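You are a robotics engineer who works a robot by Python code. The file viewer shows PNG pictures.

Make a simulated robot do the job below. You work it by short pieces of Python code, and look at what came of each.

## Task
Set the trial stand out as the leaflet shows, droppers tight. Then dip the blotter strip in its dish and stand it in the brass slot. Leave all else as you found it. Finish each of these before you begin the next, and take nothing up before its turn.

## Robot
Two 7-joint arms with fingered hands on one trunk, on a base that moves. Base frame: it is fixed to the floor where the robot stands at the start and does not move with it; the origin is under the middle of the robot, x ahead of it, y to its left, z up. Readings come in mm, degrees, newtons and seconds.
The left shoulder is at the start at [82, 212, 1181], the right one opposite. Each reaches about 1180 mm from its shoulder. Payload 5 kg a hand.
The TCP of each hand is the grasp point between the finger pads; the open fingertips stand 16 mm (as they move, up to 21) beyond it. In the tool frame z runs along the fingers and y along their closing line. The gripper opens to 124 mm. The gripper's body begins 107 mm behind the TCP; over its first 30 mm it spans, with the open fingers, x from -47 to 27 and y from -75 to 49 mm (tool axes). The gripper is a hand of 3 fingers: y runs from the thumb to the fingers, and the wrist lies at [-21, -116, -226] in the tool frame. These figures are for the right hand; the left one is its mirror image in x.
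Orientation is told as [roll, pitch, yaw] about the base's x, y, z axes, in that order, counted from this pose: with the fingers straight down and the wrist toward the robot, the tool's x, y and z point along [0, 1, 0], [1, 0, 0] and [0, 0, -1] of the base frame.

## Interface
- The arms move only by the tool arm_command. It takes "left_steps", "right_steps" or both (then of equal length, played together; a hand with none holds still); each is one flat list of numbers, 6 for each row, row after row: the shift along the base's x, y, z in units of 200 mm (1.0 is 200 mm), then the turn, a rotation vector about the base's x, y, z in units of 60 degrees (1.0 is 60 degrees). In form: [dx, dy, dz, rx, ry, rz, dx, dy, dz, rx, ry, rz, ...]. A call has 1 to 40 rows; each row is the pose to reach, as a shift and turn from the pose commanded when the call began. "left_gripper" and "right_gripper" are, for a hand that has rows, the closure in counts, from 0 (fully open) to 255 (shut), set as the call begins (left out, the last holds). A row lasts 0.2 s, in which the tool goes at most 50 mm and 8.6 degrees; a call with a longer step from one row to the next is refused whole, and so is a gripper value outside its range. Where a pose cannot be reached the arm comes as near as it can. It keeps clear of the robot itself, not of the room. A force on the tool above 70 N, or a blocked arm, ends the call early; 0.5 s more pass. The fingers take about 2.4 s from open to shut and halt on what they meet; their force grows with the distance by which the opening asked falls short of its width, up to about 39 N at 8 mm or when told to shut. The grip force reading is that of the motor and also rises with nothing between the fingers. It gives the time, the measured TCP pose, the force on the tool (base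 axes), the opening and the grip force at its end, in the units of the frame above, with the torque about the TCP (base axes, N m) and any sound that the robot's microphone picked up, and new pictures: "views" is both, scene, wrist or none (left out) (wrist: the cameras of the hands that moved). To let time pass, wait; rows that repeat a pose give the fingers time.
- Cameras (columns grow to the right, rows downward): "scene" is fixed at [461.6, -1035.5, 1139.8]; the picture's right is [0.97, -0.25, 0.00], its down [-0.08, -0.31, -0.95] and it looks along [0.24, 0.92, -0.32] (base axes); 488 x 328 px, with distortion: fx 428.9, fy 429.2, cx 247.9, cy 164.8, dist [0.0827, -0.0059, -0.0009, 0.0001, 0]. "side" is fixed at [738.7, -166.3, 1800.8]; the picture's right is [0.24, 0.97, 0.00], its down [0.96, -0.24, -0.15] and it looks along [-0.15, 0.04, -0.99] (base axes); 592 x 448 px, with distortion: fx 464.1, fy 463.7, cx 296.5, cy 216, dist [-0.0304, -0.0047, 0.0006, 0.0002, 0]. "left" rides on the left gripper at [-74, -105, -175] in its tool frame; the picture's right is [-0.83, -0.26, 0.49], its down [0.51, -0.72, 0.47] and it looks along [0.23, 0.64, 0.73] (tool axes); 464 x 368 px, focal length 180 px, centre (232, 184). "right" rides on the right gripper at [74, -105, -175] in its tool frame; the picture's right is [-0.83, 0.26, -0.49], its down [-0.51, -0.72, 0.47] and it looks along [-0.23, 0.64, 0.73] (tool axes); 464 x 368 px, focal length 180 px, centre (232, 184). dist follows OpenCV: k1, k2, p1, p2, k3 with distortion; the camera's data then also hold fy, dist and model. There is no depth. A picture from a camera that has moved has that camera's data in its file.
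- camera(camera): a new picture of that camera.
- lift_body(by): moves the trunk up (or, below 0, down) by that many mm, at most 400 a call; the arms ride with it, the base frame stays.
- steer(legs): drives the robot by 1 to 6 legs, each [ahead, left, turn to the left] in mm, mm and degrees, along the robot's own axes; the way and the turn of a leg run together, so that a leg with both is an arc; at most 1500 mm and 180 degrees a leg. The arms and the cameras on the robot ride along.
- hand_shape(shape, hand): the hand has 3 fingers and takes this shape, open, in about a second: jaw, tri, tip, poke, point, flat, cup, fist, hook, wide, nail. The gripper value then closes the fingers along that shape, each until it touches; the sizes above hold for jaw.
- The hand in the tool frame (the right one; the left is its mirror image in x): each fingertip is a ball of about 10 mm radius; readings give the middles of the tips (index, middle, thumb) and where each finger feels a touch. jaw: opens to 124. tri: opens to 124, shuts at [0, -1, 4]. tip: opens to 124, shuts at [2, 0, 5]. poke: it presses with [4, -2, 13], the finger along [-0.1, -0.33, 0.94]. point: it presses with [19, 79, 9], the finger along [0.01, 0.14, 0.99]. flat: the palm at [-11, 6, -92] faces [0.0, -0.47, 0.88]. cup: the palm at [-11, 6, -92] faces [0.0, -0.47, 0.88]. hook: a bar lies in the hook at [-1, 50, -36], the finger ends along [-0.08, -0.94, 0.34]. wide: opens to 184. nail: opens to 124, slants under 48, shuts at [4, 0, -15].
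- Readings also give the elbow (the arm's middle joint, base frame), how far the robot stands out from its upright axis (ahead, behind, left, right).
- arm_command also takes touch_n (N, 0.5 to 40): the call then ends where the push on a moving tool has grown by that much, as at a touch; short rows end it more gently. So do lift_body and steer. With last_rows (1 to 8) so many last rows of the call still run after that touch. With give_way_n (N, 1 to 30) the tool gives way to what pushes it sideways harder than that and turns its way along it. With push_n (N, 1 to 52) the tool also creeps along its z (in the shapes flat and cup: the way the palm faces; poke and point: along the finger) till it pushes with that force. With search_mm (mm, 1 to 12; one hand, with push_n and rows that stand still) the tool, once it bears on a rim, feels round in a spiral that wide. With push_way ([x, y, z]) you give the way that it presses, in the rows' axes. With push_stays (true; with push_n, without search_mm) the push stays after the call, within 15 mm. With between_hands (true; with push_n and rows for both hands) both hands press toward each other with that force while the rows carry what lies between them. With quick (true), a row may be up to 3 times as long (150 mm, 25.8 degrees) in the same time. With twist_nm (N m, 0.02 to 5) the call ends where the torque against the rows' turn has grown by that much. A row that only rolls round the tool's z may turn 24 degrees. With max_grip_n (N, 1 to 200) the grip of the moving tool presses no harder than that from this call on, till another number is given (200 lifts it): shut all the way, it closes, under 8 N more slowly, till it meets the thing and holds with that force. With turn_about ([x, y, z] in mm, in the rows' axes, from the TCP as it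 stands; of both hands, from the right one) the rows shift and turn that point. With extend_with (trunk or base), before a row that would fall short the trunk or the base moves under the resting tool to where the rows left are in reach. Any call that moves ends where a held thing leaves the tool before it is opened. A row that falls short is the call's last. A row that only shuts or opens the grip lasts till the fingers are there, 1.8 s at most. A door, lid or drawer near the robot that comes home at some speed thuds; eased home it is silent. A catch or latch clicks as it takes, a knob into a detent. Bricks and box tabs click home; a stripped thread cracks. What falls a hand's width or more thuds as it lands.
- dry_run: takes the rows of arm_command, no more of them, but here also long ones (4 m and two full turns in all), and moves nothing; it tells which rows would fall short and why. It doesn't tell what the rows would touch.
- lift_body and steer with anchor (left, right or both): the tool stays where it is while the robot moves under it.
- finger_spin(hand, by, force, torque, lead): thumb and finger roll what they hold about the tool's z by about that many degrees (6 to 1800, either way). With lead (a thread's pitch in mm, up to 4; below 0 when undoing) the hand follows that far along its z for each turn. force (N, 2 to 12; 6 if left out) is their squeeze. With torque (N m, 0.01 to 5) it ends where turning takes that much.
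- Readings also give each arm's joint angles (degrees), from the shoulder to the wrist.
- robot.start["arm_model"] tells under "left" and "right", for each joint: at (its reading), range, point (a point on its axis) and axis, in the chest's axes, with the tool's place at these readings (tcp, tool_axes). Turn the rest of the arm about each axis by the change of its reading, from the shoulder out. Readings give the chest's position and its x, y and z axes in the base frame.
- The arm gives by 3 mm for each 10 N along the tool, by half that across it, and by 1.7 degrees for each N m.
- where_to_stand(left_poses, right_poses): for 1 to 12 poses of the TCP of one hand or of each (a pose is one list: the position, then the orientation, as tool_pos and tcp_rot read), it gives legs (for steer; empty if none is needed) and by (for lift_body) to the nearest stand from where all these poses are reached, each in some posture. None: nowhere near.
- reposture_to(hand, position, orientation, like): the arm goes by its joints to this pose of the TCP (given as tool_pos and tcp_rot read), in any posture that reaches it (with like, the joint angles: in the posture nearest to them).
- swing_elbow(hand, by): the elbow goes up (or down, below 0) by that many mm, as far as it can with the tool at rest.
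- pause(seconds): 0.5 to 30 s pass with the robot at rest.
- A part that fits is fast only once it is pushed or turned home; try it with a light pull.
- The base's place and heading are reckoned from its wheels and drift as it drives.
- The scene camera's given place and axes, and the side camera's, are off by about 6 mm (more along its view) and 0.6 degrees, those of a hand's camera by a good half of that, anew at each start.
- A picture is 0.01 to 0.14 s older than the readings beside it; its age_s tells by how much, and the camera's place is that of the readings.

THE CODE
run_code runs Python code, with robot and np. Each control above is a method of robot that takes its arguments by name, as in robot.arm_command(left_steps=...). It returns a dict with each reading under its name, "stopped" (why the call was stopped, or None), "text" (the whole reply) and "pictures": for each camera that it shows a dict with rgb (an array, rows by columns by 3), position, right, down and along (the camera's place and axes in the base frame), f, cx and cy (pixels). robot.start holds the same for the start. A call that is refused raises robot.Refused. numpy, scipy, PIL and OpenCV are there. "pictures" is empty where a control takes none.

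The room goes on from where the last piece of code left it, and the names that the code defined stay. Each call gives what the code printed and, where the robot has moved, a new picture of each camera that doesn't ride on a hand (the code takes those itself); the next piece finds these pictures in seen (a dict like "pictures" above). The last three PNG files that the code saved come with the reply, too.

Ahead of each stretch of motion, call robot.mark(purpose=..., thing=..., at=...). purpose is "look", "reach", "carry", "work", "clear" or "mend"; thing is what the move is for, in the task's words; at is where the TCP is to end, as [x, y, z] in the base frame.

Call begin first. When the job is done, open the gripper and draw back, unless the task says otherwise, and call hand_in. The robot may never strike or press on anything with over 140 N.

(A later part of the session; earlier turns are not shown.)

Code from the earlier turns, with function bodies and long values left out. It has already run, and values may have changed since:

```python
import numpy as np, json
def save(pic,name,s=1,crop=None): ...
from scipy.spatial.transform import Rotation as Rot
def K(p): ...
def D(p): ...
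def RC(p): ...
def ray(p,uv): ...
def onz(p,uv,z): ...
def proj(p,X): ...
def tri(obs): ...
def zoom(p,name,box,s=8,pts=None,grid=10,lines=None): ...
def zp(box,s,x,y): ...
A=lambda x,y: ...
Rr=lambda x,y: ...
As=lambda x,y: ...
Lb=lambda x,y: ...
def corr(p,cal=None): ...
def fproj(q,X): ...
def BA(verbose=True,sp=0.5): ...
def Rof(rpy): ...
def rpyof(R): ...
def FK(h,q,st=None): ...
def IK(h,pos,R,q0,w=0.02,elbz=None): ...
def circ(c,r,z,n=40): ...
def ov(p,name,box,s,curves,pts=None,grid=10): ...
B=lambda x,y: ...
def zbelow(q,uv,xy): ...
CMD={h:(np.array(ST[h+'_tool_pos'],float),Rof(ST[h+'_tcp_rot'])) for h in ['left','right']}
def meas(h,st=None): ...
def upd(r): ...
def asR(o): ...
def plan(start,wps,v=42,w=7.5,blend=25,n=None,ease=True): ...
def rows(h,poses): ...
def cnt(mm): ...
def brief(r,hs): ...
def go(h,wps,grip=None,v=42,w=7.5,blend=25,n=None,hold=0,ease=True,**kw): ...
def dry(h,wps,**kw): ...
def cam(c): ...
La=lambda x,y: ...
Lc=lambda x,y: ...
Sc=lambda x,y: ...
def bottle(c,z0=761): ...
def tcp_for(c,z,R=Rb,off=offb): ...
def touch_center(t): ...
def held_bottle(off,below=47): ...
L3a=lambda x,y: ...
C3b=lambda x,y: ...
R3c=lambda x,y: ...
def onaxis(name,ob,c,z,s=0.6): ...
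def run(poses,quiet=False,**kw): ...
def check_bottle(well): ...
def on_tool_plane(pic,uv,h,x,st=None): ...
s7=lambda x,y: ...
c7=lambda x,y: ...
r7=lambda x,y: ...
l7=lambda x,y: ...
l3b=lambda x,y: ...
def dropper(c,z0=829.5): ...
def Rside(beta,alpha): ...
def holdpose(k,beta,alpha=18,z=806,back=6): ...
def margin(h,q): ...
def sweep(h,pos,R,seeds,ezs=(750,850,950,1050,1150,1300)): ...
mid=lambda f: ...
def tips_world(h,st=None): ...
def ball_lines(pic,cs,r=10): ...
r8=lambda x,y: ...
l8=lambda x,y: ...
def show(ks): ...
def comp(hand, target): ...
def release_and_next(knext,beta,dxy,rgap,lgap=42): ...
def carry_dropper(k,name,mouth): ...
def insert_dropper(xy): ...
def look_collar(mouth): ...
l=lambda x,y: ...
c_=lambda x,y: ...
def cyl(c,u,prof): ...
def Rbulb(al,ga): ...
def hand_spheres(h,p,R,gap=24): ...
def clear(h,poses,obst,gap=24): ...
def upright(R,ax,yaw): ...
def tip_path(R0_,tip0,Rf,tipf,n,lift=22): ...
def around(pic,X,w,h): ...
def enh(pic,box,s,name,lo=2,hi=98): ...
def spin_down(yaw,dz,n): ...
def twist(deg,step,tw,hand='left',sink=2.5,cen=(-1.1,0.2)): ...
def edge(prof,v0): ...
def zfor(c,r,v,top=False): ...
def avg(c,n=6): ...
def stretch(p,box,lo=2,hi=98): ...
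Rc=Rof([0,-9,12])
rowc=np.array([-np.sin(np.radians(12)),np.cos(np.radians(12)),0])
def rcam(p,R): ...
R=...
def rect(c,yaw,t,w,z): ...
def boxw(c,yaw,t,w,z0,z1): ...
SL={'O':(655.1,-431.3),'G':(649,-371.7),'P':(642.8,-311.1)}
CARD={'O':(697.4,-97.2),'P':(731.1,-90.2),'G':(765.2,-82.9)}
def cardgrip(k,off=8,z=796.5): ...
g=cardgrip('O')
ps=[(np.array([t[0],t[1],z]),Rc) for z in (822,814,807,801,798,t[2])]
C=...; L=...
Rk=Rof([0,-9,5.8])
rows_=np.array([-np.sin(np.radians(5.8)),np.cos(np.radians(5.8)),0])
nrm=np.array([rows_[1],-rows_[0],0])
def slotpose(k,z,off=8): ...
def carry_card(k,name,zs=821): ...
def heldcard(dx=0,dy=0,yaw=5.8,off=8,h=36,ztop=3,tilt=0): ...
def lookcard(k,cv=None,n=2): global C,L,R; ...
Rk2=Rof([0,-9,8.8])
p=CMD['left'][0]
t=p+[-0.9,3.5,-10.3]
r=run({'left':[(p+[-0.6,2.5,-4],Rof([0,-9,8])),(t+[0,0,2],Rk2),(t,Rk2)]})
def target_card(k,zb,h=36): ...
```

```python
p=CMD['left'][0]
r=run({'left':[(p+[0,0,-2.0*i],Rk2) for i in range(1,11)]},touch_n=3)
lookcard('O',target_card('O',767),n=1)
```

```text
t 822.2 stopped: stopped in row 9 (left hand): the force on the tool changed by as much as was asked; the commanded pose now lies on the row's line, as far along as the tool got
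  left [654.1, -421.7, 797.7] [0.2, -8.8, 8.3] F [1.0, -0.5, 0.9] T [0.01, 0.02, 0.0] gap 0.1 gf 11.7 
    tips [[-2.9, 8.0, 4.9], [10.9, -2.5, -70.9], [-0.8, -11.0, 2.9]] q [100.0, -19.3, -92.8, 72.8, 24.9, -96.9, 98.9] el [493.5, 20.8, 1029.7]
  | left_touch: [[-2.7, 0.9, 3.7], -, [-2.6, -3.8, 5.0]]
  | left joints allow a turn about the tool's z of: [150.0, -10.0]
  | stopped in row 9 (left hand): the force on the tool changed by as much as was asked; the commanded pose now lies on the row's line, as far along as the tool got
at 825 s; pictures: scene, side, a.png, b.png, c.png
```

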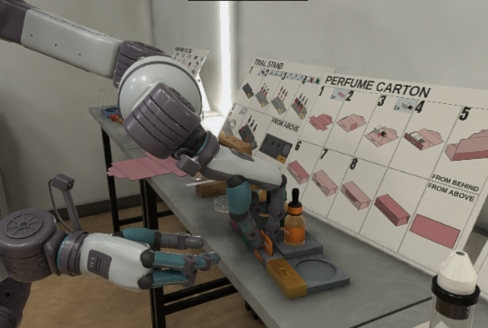

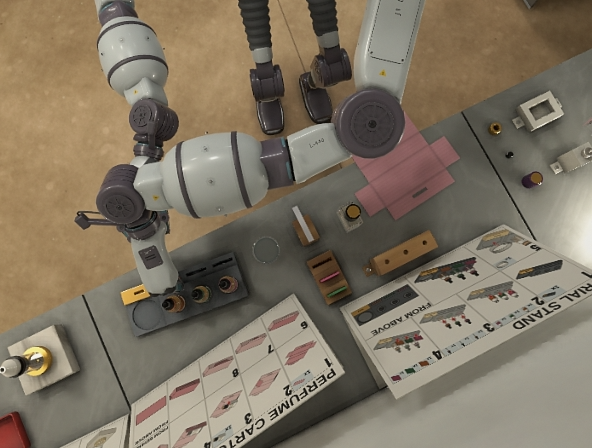

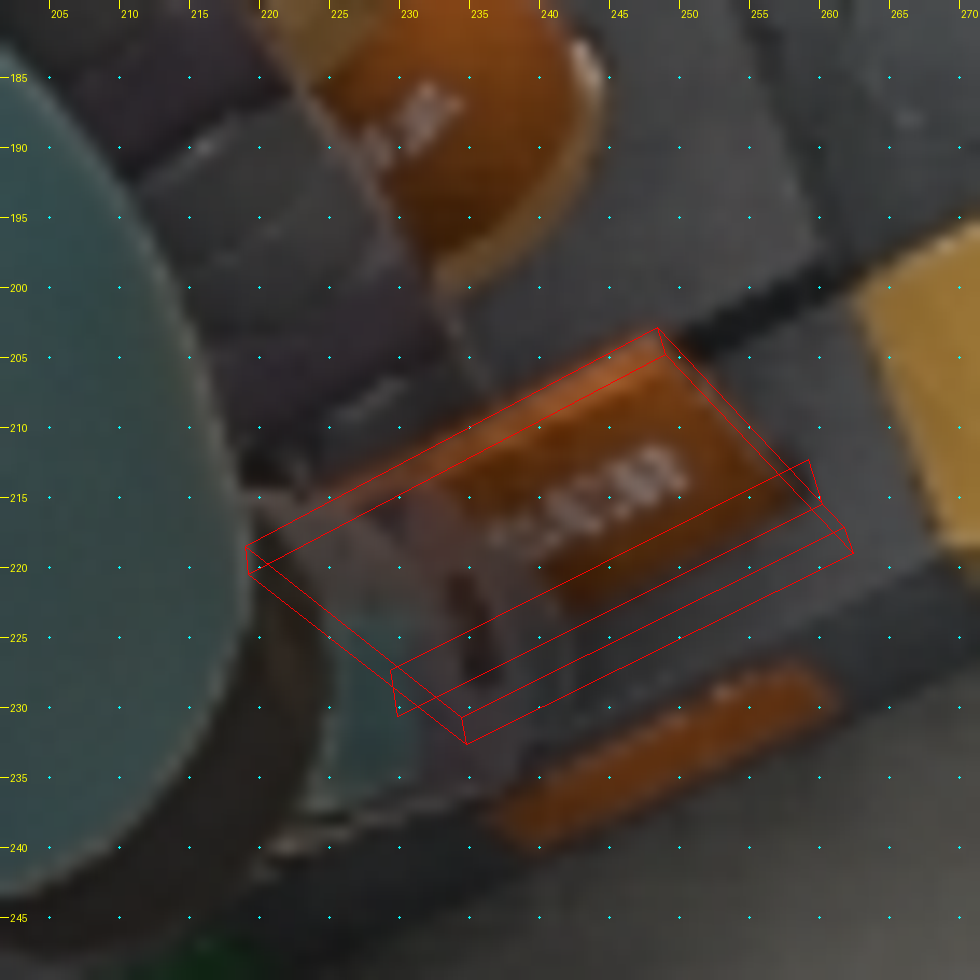

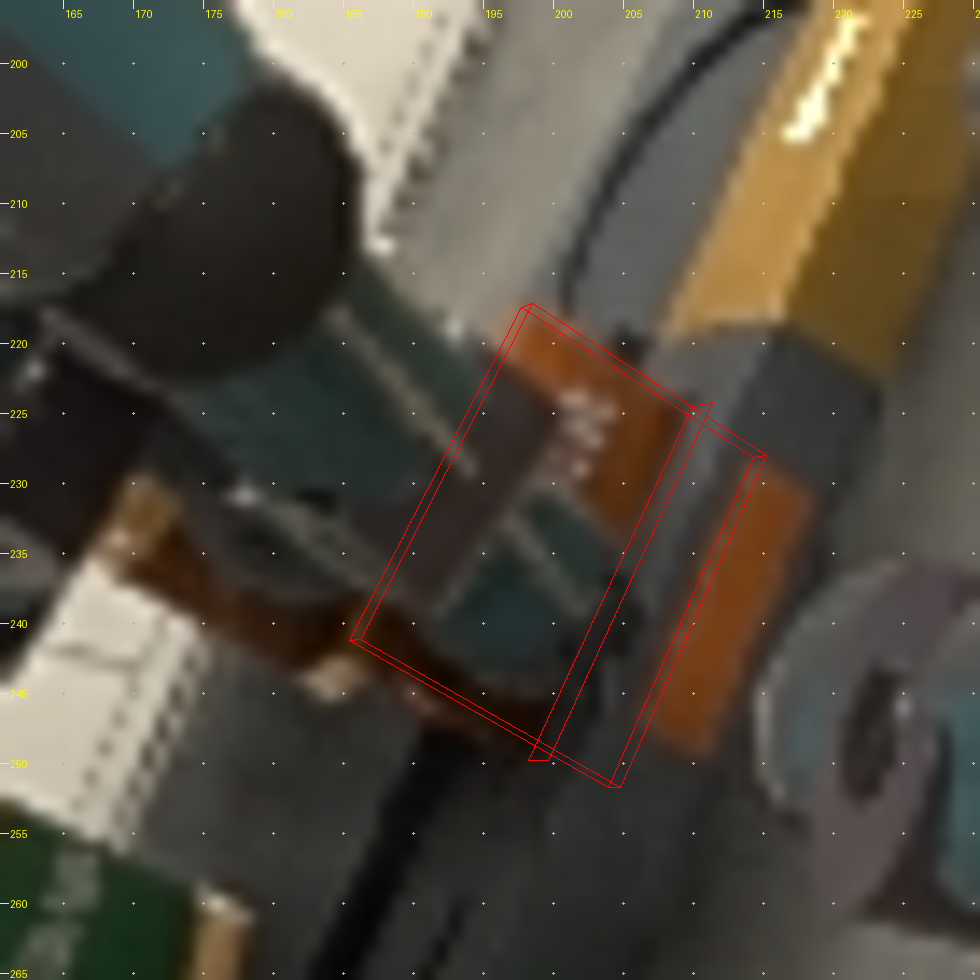

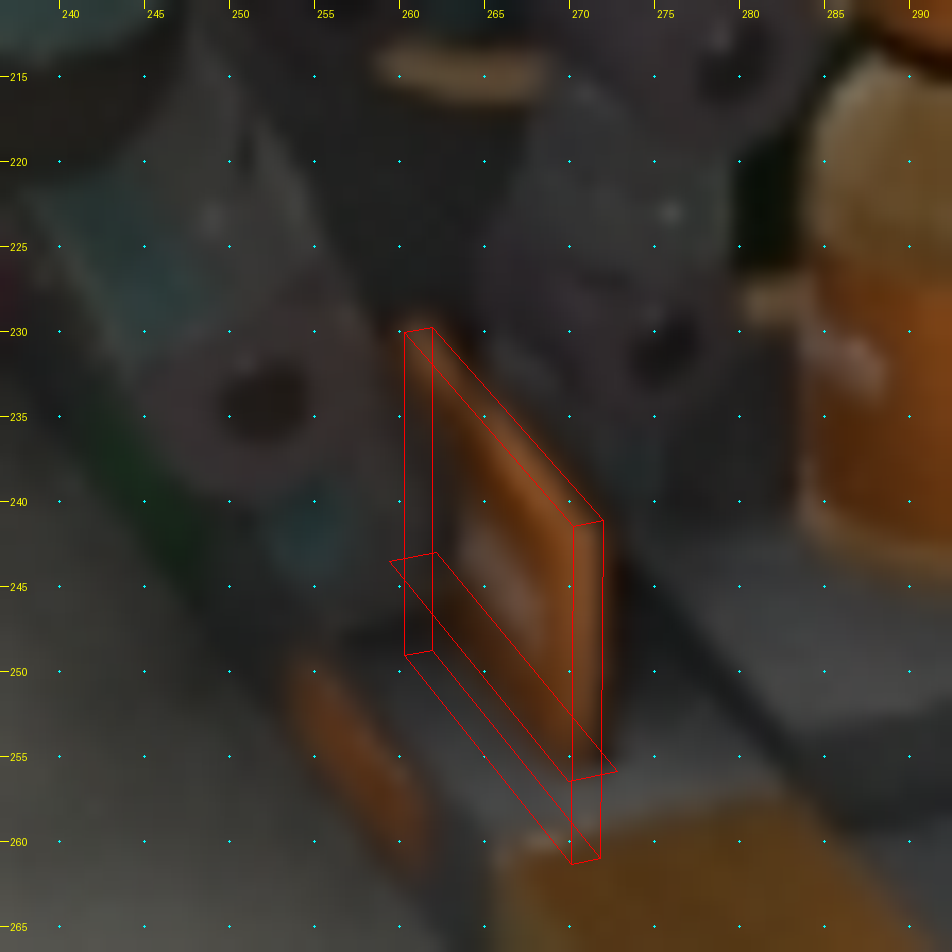

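```python
def leave_and_next(knext,name,Rnow):
    p=CMD['left'][0]
    robot.mark(purpose='clear',thing='name card',at=(p+[0,0,26]).tolist())
    r=run({'left':[(p+[0,0,0.5],Rnow),(p+[0,0,6],Rnow),(p+[0,0,24],Rnow)]},left_gripper=cnt(13),quiet=True); print(r['left_finger_gap'],r['left_wrist_force'])
    g=cardgrip(knext)
    wl=([(p+[-22,25,48],Rk)] if p[1]<-330 else [])+[([624,-280,846],Rk),([660,-190,850],Rof([0,-9,9])),(g+[-2,-6,52],Rc),(g+[0,0,24],Rc)]
    ps=plan(CMD['left'],wl,v=42,blend=16)
    d=robot.dry_run(left_steps=rows('left',ps)); print(len(ps),d['text'].split('\n')[0])
    if 'every row is in reach' not in d['text']: return
    robot.mark(purpose='reach',thing=name+' name card',at=g.tolist())
    r=run({'left':ps})
    global L,C
    L=avg('left',2); C=avg('scene',2)
    cvc=sum([boxw(CARD[k],12,3,42,771,799.5) for k in 'PG'],[])
    ov(L,'a.png',around(L,np.r_[CARD[knext],790],80,70),12,cvc,grid=5)
    ov(C,'b.png',(225,140,305,270),8,cvc,grid=5)
leave_and_next('P','pink',Rk2)
```

```text
13.6 [0.6, 0.3, -0.1]
12 every row is in reach
t 831.8 stopped: None
  left [729.7, -84.1, 822.2] [0.3, -8.9, 11.6] F [0.5, -0.2, 0.4] T [0.0, -0.01, -0.01] gap 12.7 gf 0.0 
    tips [[-2.0, 15.6, 6.3], [11.9, -3.9, -56.7], [-0.1, -17.9, 3.3]] q [101.8, 20.4, -88.9, 106.9, 25.9, -95.8, 95.5] el [519.8, 342.3, 1038.1]
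  | left joints allow a turn about the tool's z of: [260.0, -80.0]
at 835 s; pictures: scene, side, a.png, b.png
```

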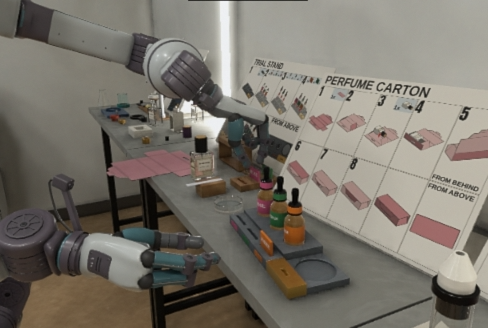

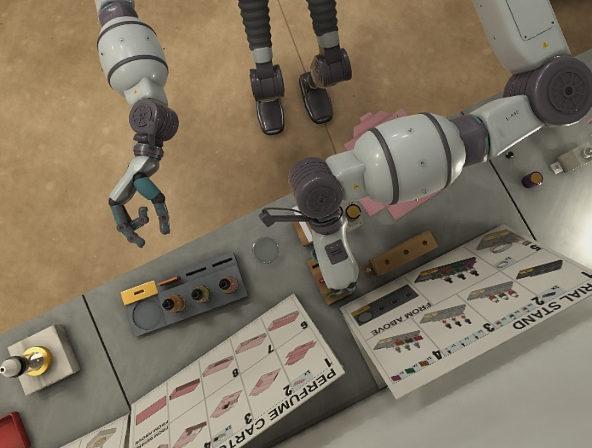

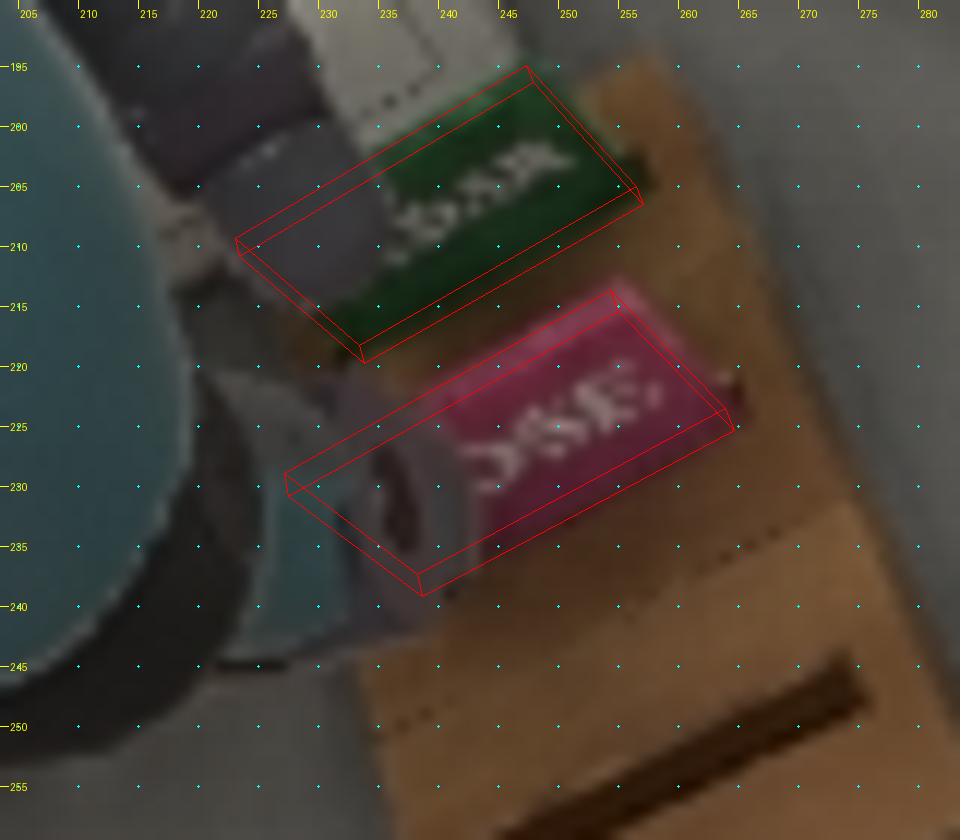

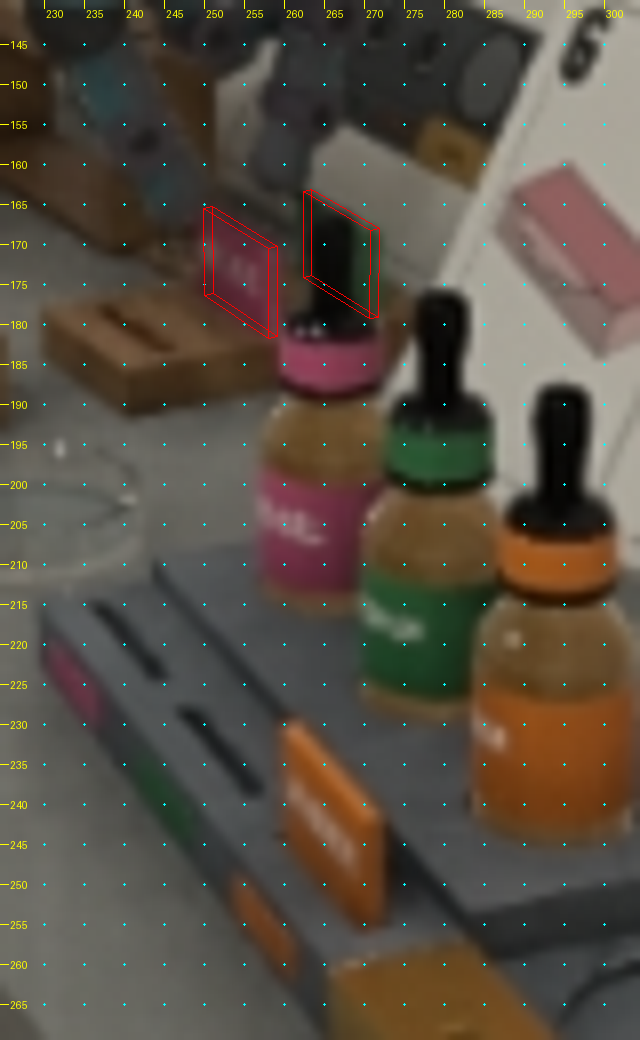

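```python
def take_card(k):
    g=cardgrip(k)+[0.6,0.3,0]
    r=run({'left':[(np.array([g[0],g[1],z]),Rc) for z in (814,807,801,798,g[2])]},touch_n=3,quiet=True); print(r['stopped'],r['left_tool_pos'],g)
    if r['stopped']: return False
    r=run({'left':[CMD['left']]*2},left_gripper=255,max_grip_n=12)
    return r['left_finger_force']>8 and r['left_finger_gap']<3
def carry_card(k,name,zs=812.5):
    p=CMD['left'][0]; t=slotpose(k,zs)+[-0.8,1.8,0]
    ps=[(p+[0,0,4],Rc),(p+[0,0,13],Rc)]+plan((p+[0,0,13],Rc),[(p+[0,0,48],Rc),([660,-190,850],Rof([0,-9,10]))]+([([624,-280,846],Rk2),(t+[-18,20,30],Rk2)] if k!='P' else [(t+[-6,30,32],Rk2)])+[(t+[-2,0,18],Rk2),(t,Rk2)],v=38,blend=14)
    d=robot.dry_run(left_steps=rows('left',ps)); print(len(ps),d['text'].split('\n')[0])
    if 'every row is in reach' not in d['text']: return
    robot.mark(purpose='carry',thing=name+' name card',at=slotpose(k,798).tolist())
    return run({'left':ps})
if take_card('P'):
    r=carry_card('P','pink'); lookcard('P',target_card('P',780.5))
```

```text
None [728.3, -85.0, 797.0] [729.43670647 -82.17481919 796.5       ]
t 843.3 stopped: None
  left [729.4, -84.3, 795.7] [0.3, -9.0, 11.7] F [2.4, -0.1, 0.1] T [0.0, -0.04, 0.05] gap 0.0 gf 11.8 
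    tips [[-3.4, 4.8, 5.3], [12.4, -4.1, -66.5], [0.8, -14.2, 3.3]] q [100.5, 20.3, -90.2, 105.9, 24.2, -94.4, 96.4] el [512.6, 341.2, 1029.2]
  | left_mean force: [0.83, -0.02, 0.54]
  | left_touch: [[-3.2, -2.2, 5.0], -, [0.6, -6.0, 3.4]]
  | right_mean force: [-0.15, 0.13, 0.03]
  | left joints allow a turn about the tool's z of: [250.0, -80.0]
12 every row is in reach
t 847.0 stopped: None
  left [640.9, -303.9, 813.3] [0.5, -8.7, 8.6] F [-0.1, 0.3, 0.9] T [0.04, 0.03, 0.01] gap 0.0 gf 12.1 
    tips [[-3.4, 4.8, 5.3], [12.1, -1.9, -70.9], [1.0, -13.9, 4.9]] q [100.6, -4.9, -91.9, 93.7, 25.3, -103.6, 101.0] el [521.8, 134.8, 1020.3]
  | left_touch: [[-2.8, -3.0, 3.8], -, [-1.6, -5.4, 4.3]]
  | left joints allow a turn about the tool's z of: [260.0, -70.0]
at 852 s; pictures: scene, side, a.png, b.png, c.png
```

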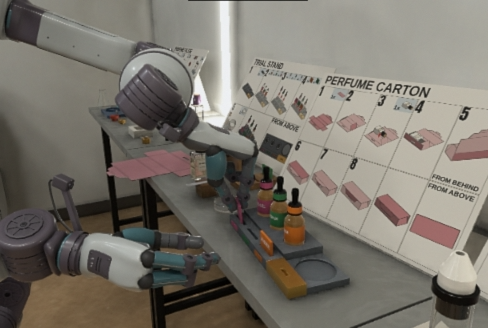

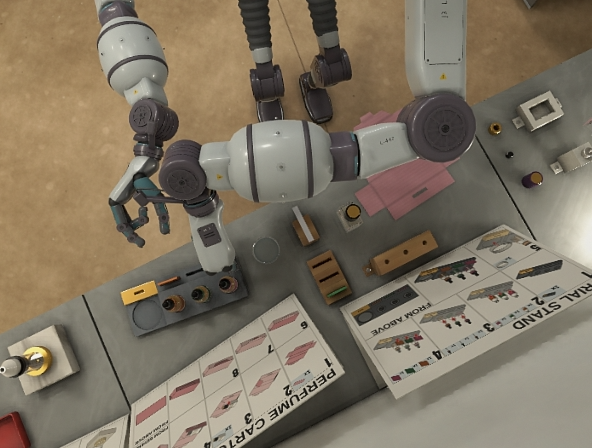

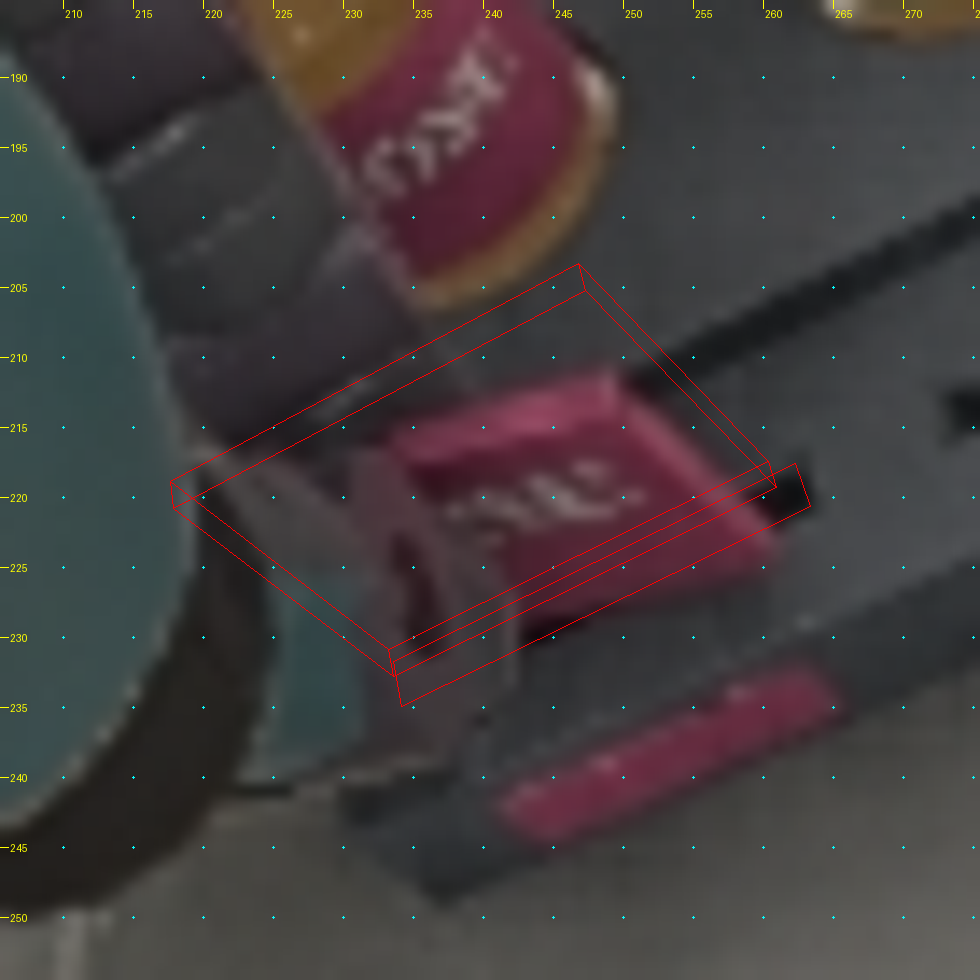

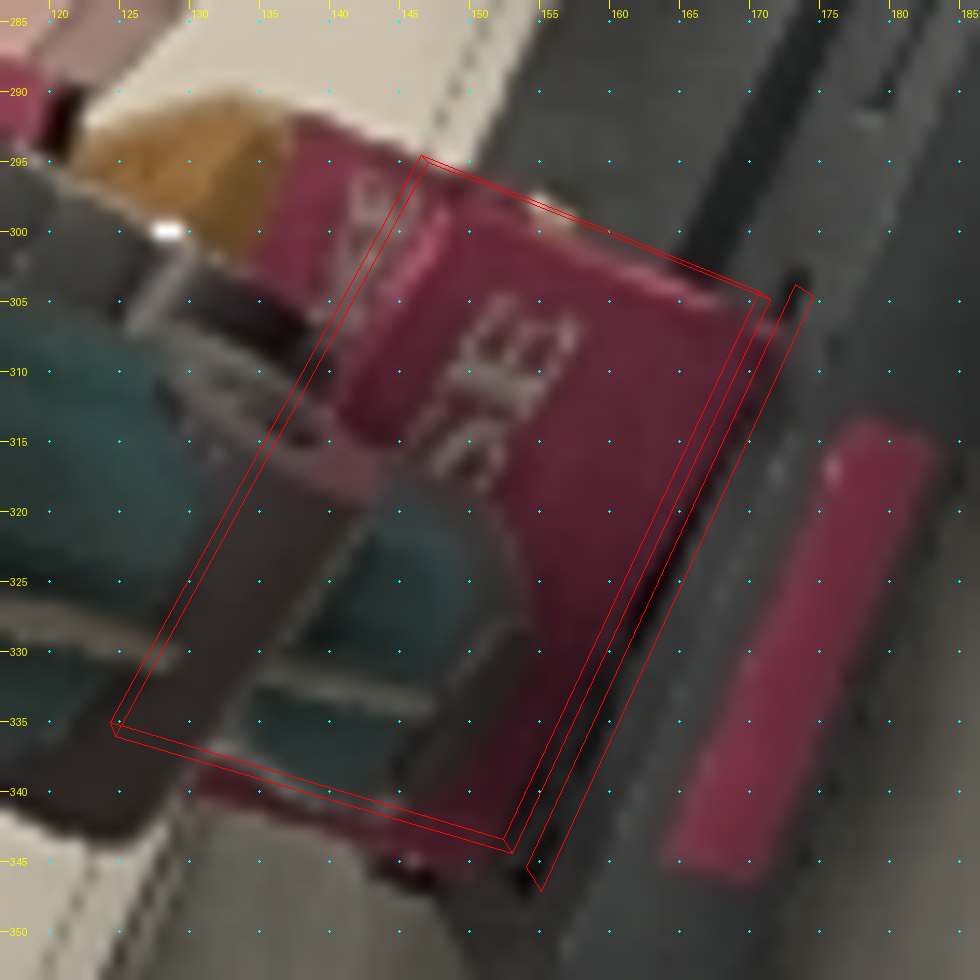

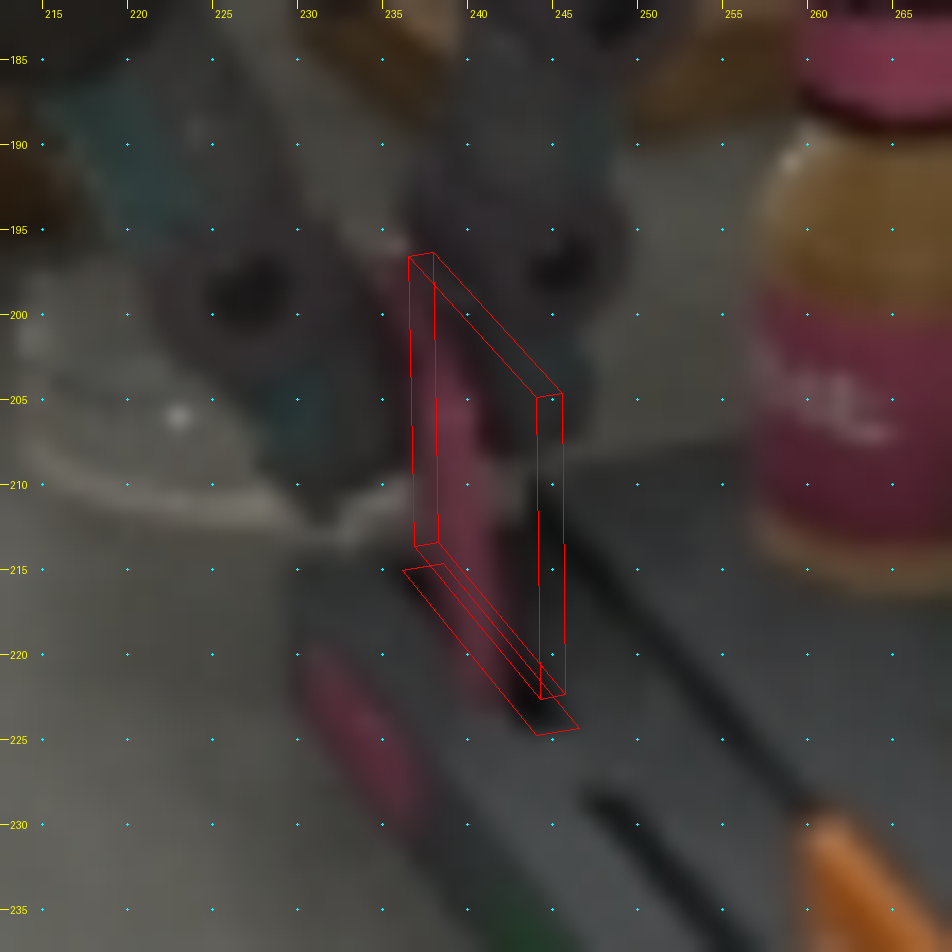

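```python
from scipy.optimize import least_squares
def cardpts(x,loc):  # x: bottom centre, rotvec (deg); loc: (n, w, up)
    Rm=Rot.from_euler('xyz',x[3:6],degrees=True).as_matrix(); return x[:3]+np.atleast_2d(loc)@Rm.T
def fitcard(pts,lns,x0):
    def res(x):
        o=[]
        for q,loc,uv in pts: o+=list(proj(q,cardpts(x,loc))[0]-uv)
        for q,l0,l1,uv in lns:
            a,b=proj(q,cardpts(x,[l0,l1])); d=(b-a)/np.linalg.norm(b-a); e=np.array(uv)-a; o.append(d[0]*e[1]-d[1]*e[0])
        return np.array(o)
    s=least_squares(res,x0); return s.x,s.fun
def cardwire(x):
    A=cardpts(x,[(-1.5,-21,0),(1.5,-21,0),(1.5,21,0),(-1.5,21,0),(-1.5,-21,0)]); B=cardpts(x,[(-1.5,-21,36),(1.5,-21,36),(1.5,21,36),(-1.5,21,36),(-1.5,-21,36)])
    return [A,B]+[np.array([A[i],B[i]]) for i in range(4)]
cL,cR,cC=corr(L),corr(R),corr(C); bR=np.array([0.7,0.5]); bC=np.array([0.4,0])
pts=[(cL,(1.5,-21,36),(249.2,210.8)),(cL,(-1.5,-21,0),(260.5,225.0)),(cR,(0,-21,36),bR+(147.9,298.0)),(cR,(-1.5,-21,0),bR+(172.6,307.4)),(cR,(-1.5,21,0),bR+(150.6,346.0)),
     (cC,(0,-21,36),bC+(239.1,205.6)),(cC,(0,-21,0),bC+(241.3,223.4)),(cC,(0,21,36),bC+(235.6,196.5))]
lns=[(cL,(-1.5,-21,0),(-1.5,21,0),(243.0,229.1)),(cL,(1.5,-21,36),(1.5,21,36),(233.4,215.2)),(cR,(0,21,0),(0,21,36),bR+(130.4,339.9))]
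x,f=fitcard(pts,lns,np.r_[SL['P'],780,0,0,0]); print(x.round(1),f.round(1))
cv=cardwire(x)+[rect(SL['P'],5.8,5,45,777)]; X=np.r_[SL['P'],795]
ov(L,'a.png',around(L,X,70,70),12,cv,grid=5); ov(R,'b.png',around(R,X,70,70),12,cv,grid=5); ov(C,'c.png',around(C,X,56,56),15,cv,grid=5)
```

```text
[ 640.2 -309.1  780.2    2.5   -5.7   -3.9] [-1.1  0.   0.2 -0.5  0.4 -0.2 -0.5  0.9  0.2 -0.2  0.1  0.4 -0.1 -0.3
 -0.3 -0.2  0.4  0.3 -0.8]
at 852 s; pictures: a.png, b.png, c.png
```

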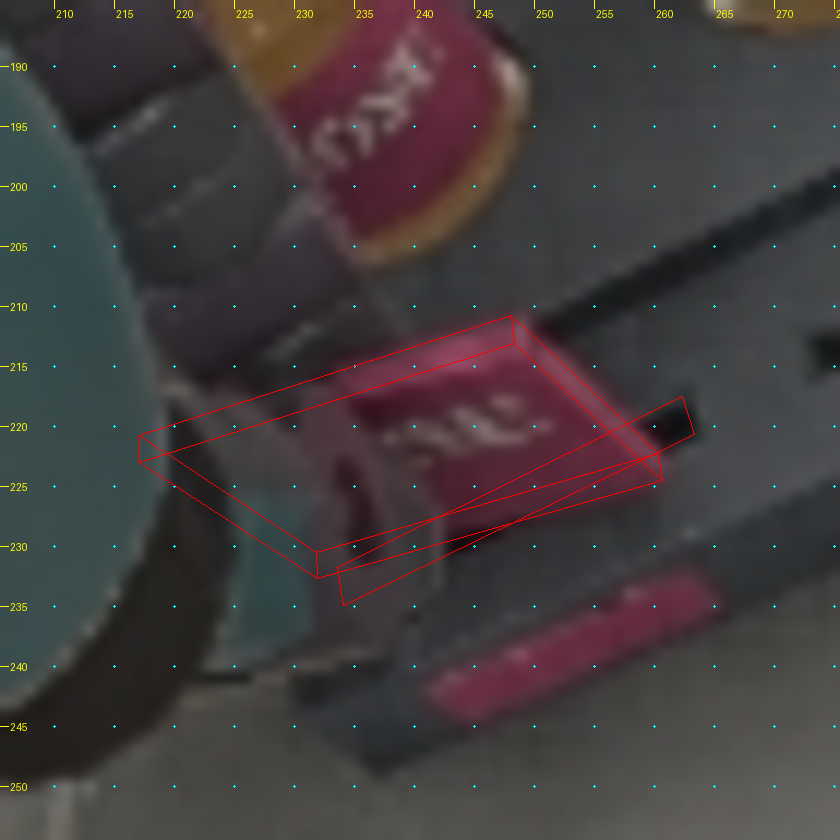

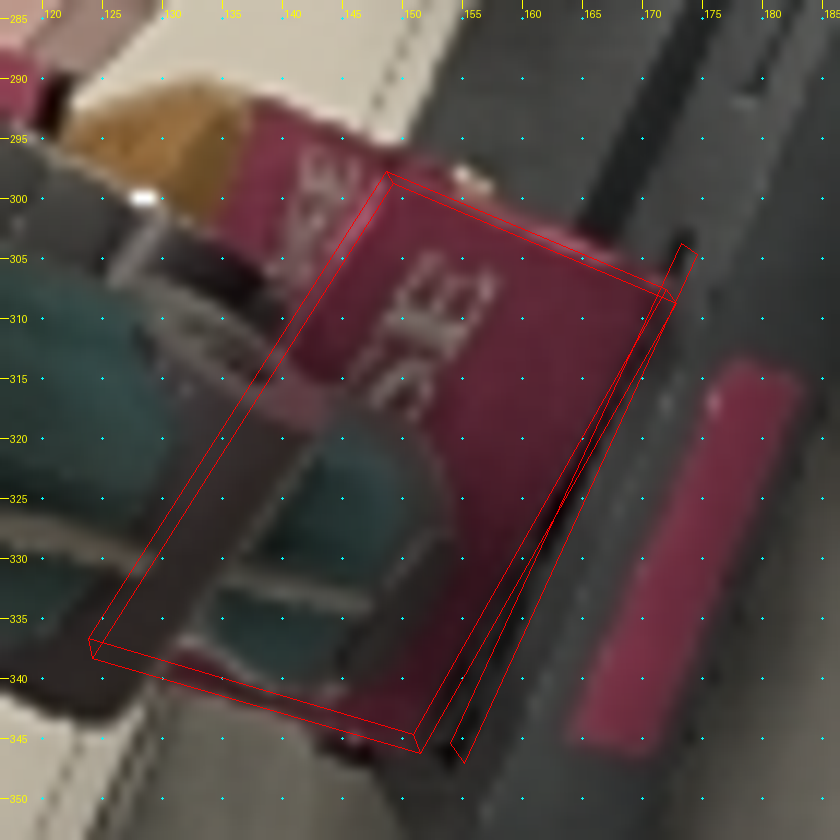

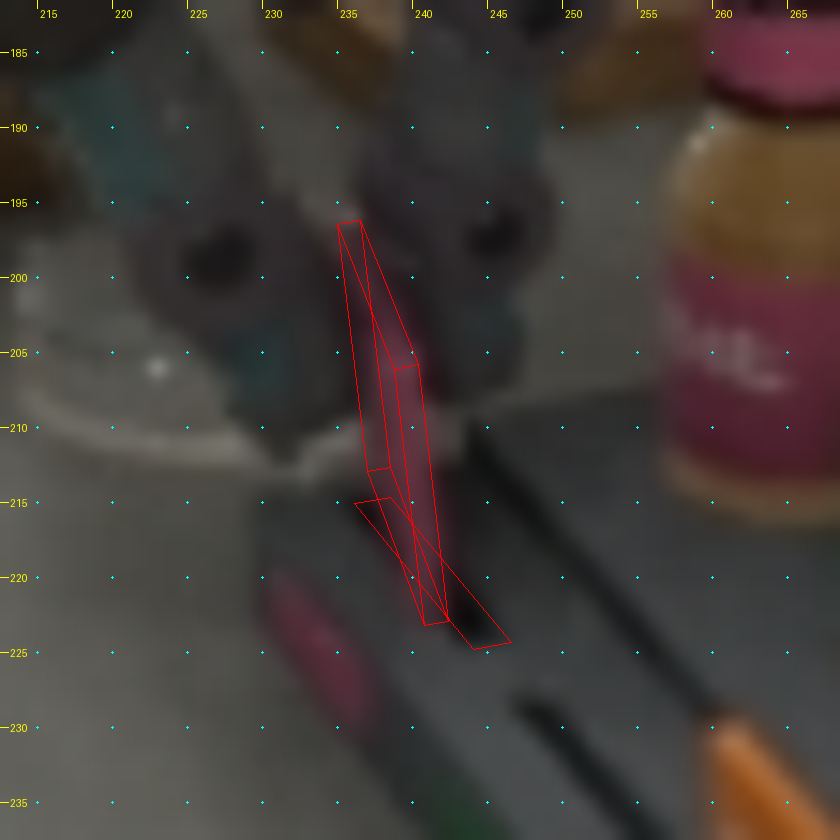

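```python
def square_card(x,k,zb=779.8,pitch=-2.5,n=3):
    Rcard=Rot.from_euler('xyz',x[3:6],degrees=True).as_matrix(); Rt=Rot.from_euler('xyz',[0,pitch,5.8],degrees=True).as_matrix(); D=Rt@Rcard.T
    pm=meas('left')[0]; pc,Rc_=CMD['left']; tgt=np.r_[SL[k],zb]
    pn=tgt+D@(pm-x[:3]); t=pc+(pn-pm); Rn=D@Rc_; print('shift',(pn-pm).round(1),rpyof(Rn))
    ps=plan(CMD['left'],[(t,Rn)],n=n); ps=[(p+[0,0,1.0 if i<n-1 else 0],R_) for i,(p,R_) in enumerate(ps)]
    r=run({'left':ps},touch_n=3); return np.r_[tgt,0,pitch,5.8]
xt=square_card(x,'P'); lookcard('P',cardwire(xt))
```

```text
shift [ 3.5 -0.3 -0.7] [-1.70866202 -5.32517192 18.54291965]
t 857.4 stopped: None
  left [644.9, -303.5, 811.8] [-1.1, -5.4, 18.2] F [-0.3, 0.0, 0.1] T [-0.04, -0.01, -0.01] gap 0.0 gf 12.1 
    tips [[-3.4, 4.8, 5.3], [12.1, -1.9, -70.9], [-0.1, -13.8, 3.4]] q [98.2, -6.4, -88.2, 90.3, 26.5, -108.0, 105.8] el [516.6, 120.8, 1006.0]
  | left_touch: [[-1.8, -1.8, 3.9], -, [-2.1, -6.1, 4.7]]
  | left joints allow a turn about the tool's z of: [260.0, -70.0]
at 862 s; pictures: scene, side, a.png, b.png, c.png
```

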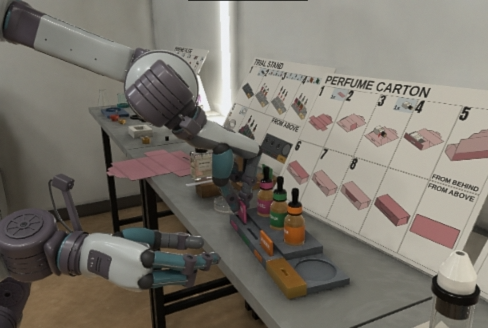

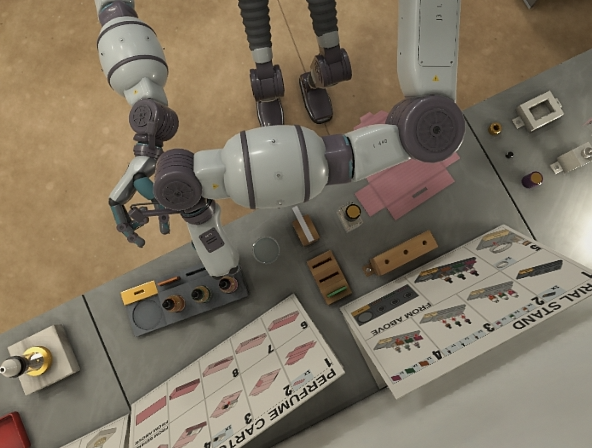

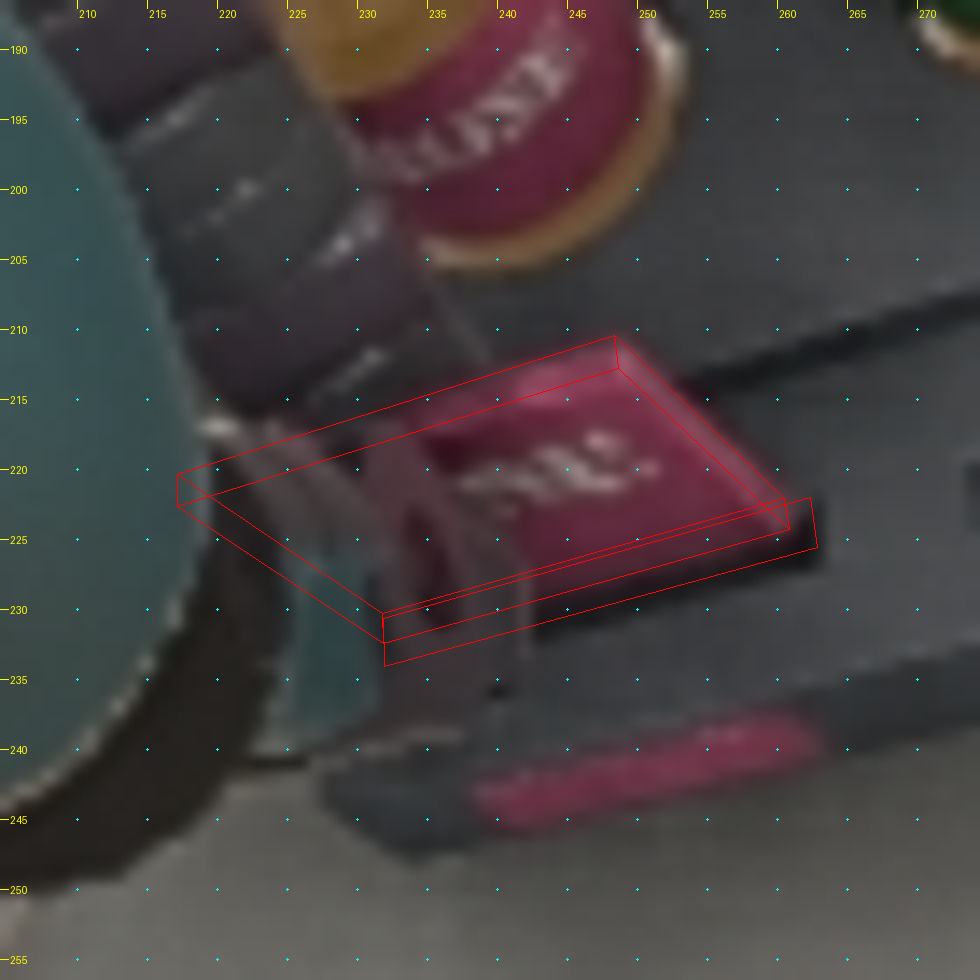

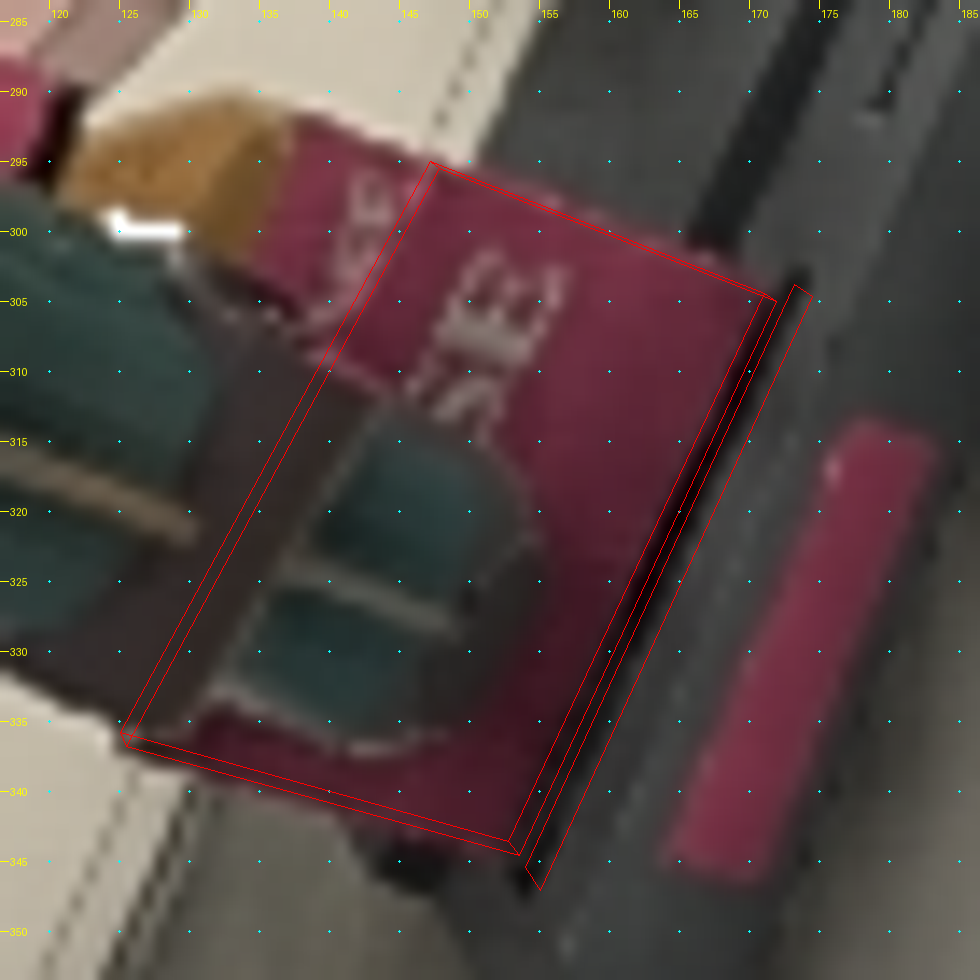

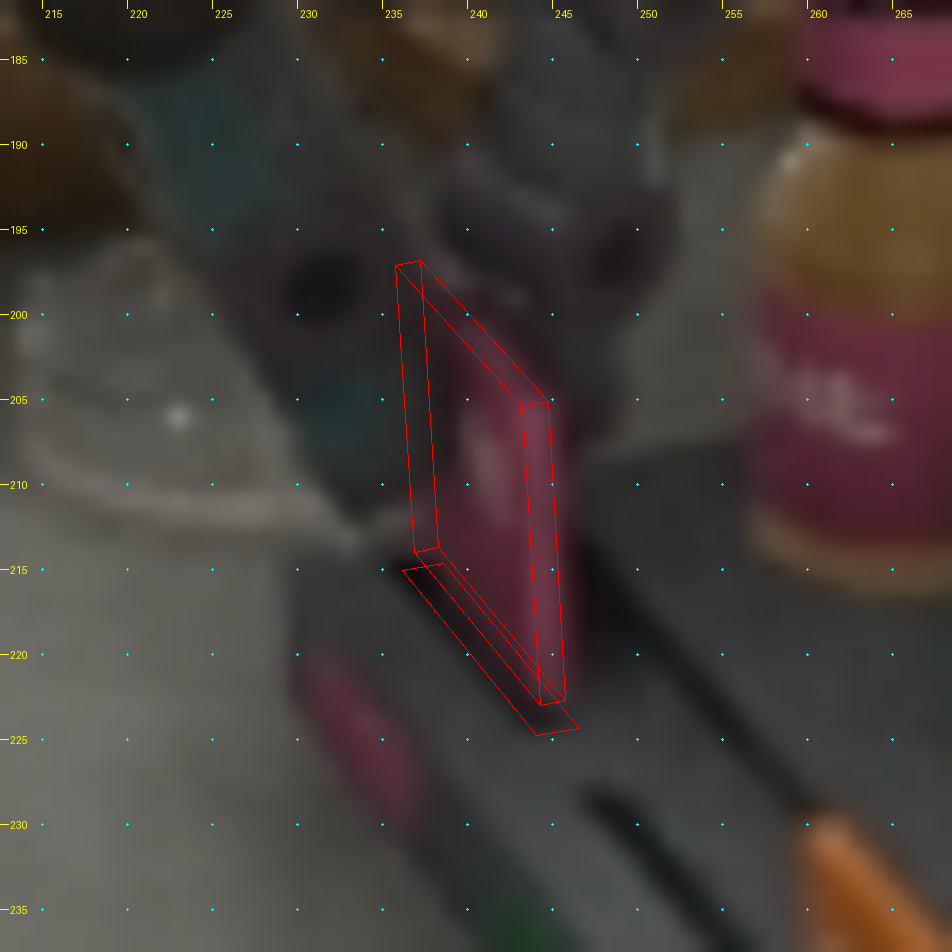

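```python
p,Rn=CMD['left']; p=p+[-0.9,0,0]
r=run({'left':[(p+[0,0,-0.7],Rn)]+[(p+[0,0,-2.0*i],Rn) for i in range(1,11)]},touch_n=3)
lookcard('P',target_card('P',767),n=1)
```

```text
t 869.3 stopped: stopped in row 10 (left hand): the force on the tool changed by as much as was asked; the commanded pose now lies on the row's line, as far along as the tool got
  left [645.2, -303.2, 797.9] [-1.7, -5.1, 18.2] F [0.7, 0.2, -0.2] T [-0.03, 0.01, 0.01] gap 0.0 gf 11.7 
    tips [[-3.4, 4.8, 5.3], [12.1, -1.9, -70.9], [-0.1, -13.8, 3.4]] q [97.5, -6.3, -89.2, 89.9, 26.1, -106.7, 106.6] el [513.9, 123.0, 1001.5]
  | left_touch: [[-3.1, -2.5, 3.8], -, [-2.3, -5.9, 3.6]]
  | left joints allow a turn about the tool's z of: [260.0, -70.0]
  | stopped in row 10 (left hand): the force on the tool changed by as much as was asked; the commanded pose now lies on the row's line, as far along as the tool got
at 872 s; pictures: scene, side, a.png, b.png, c.png
```

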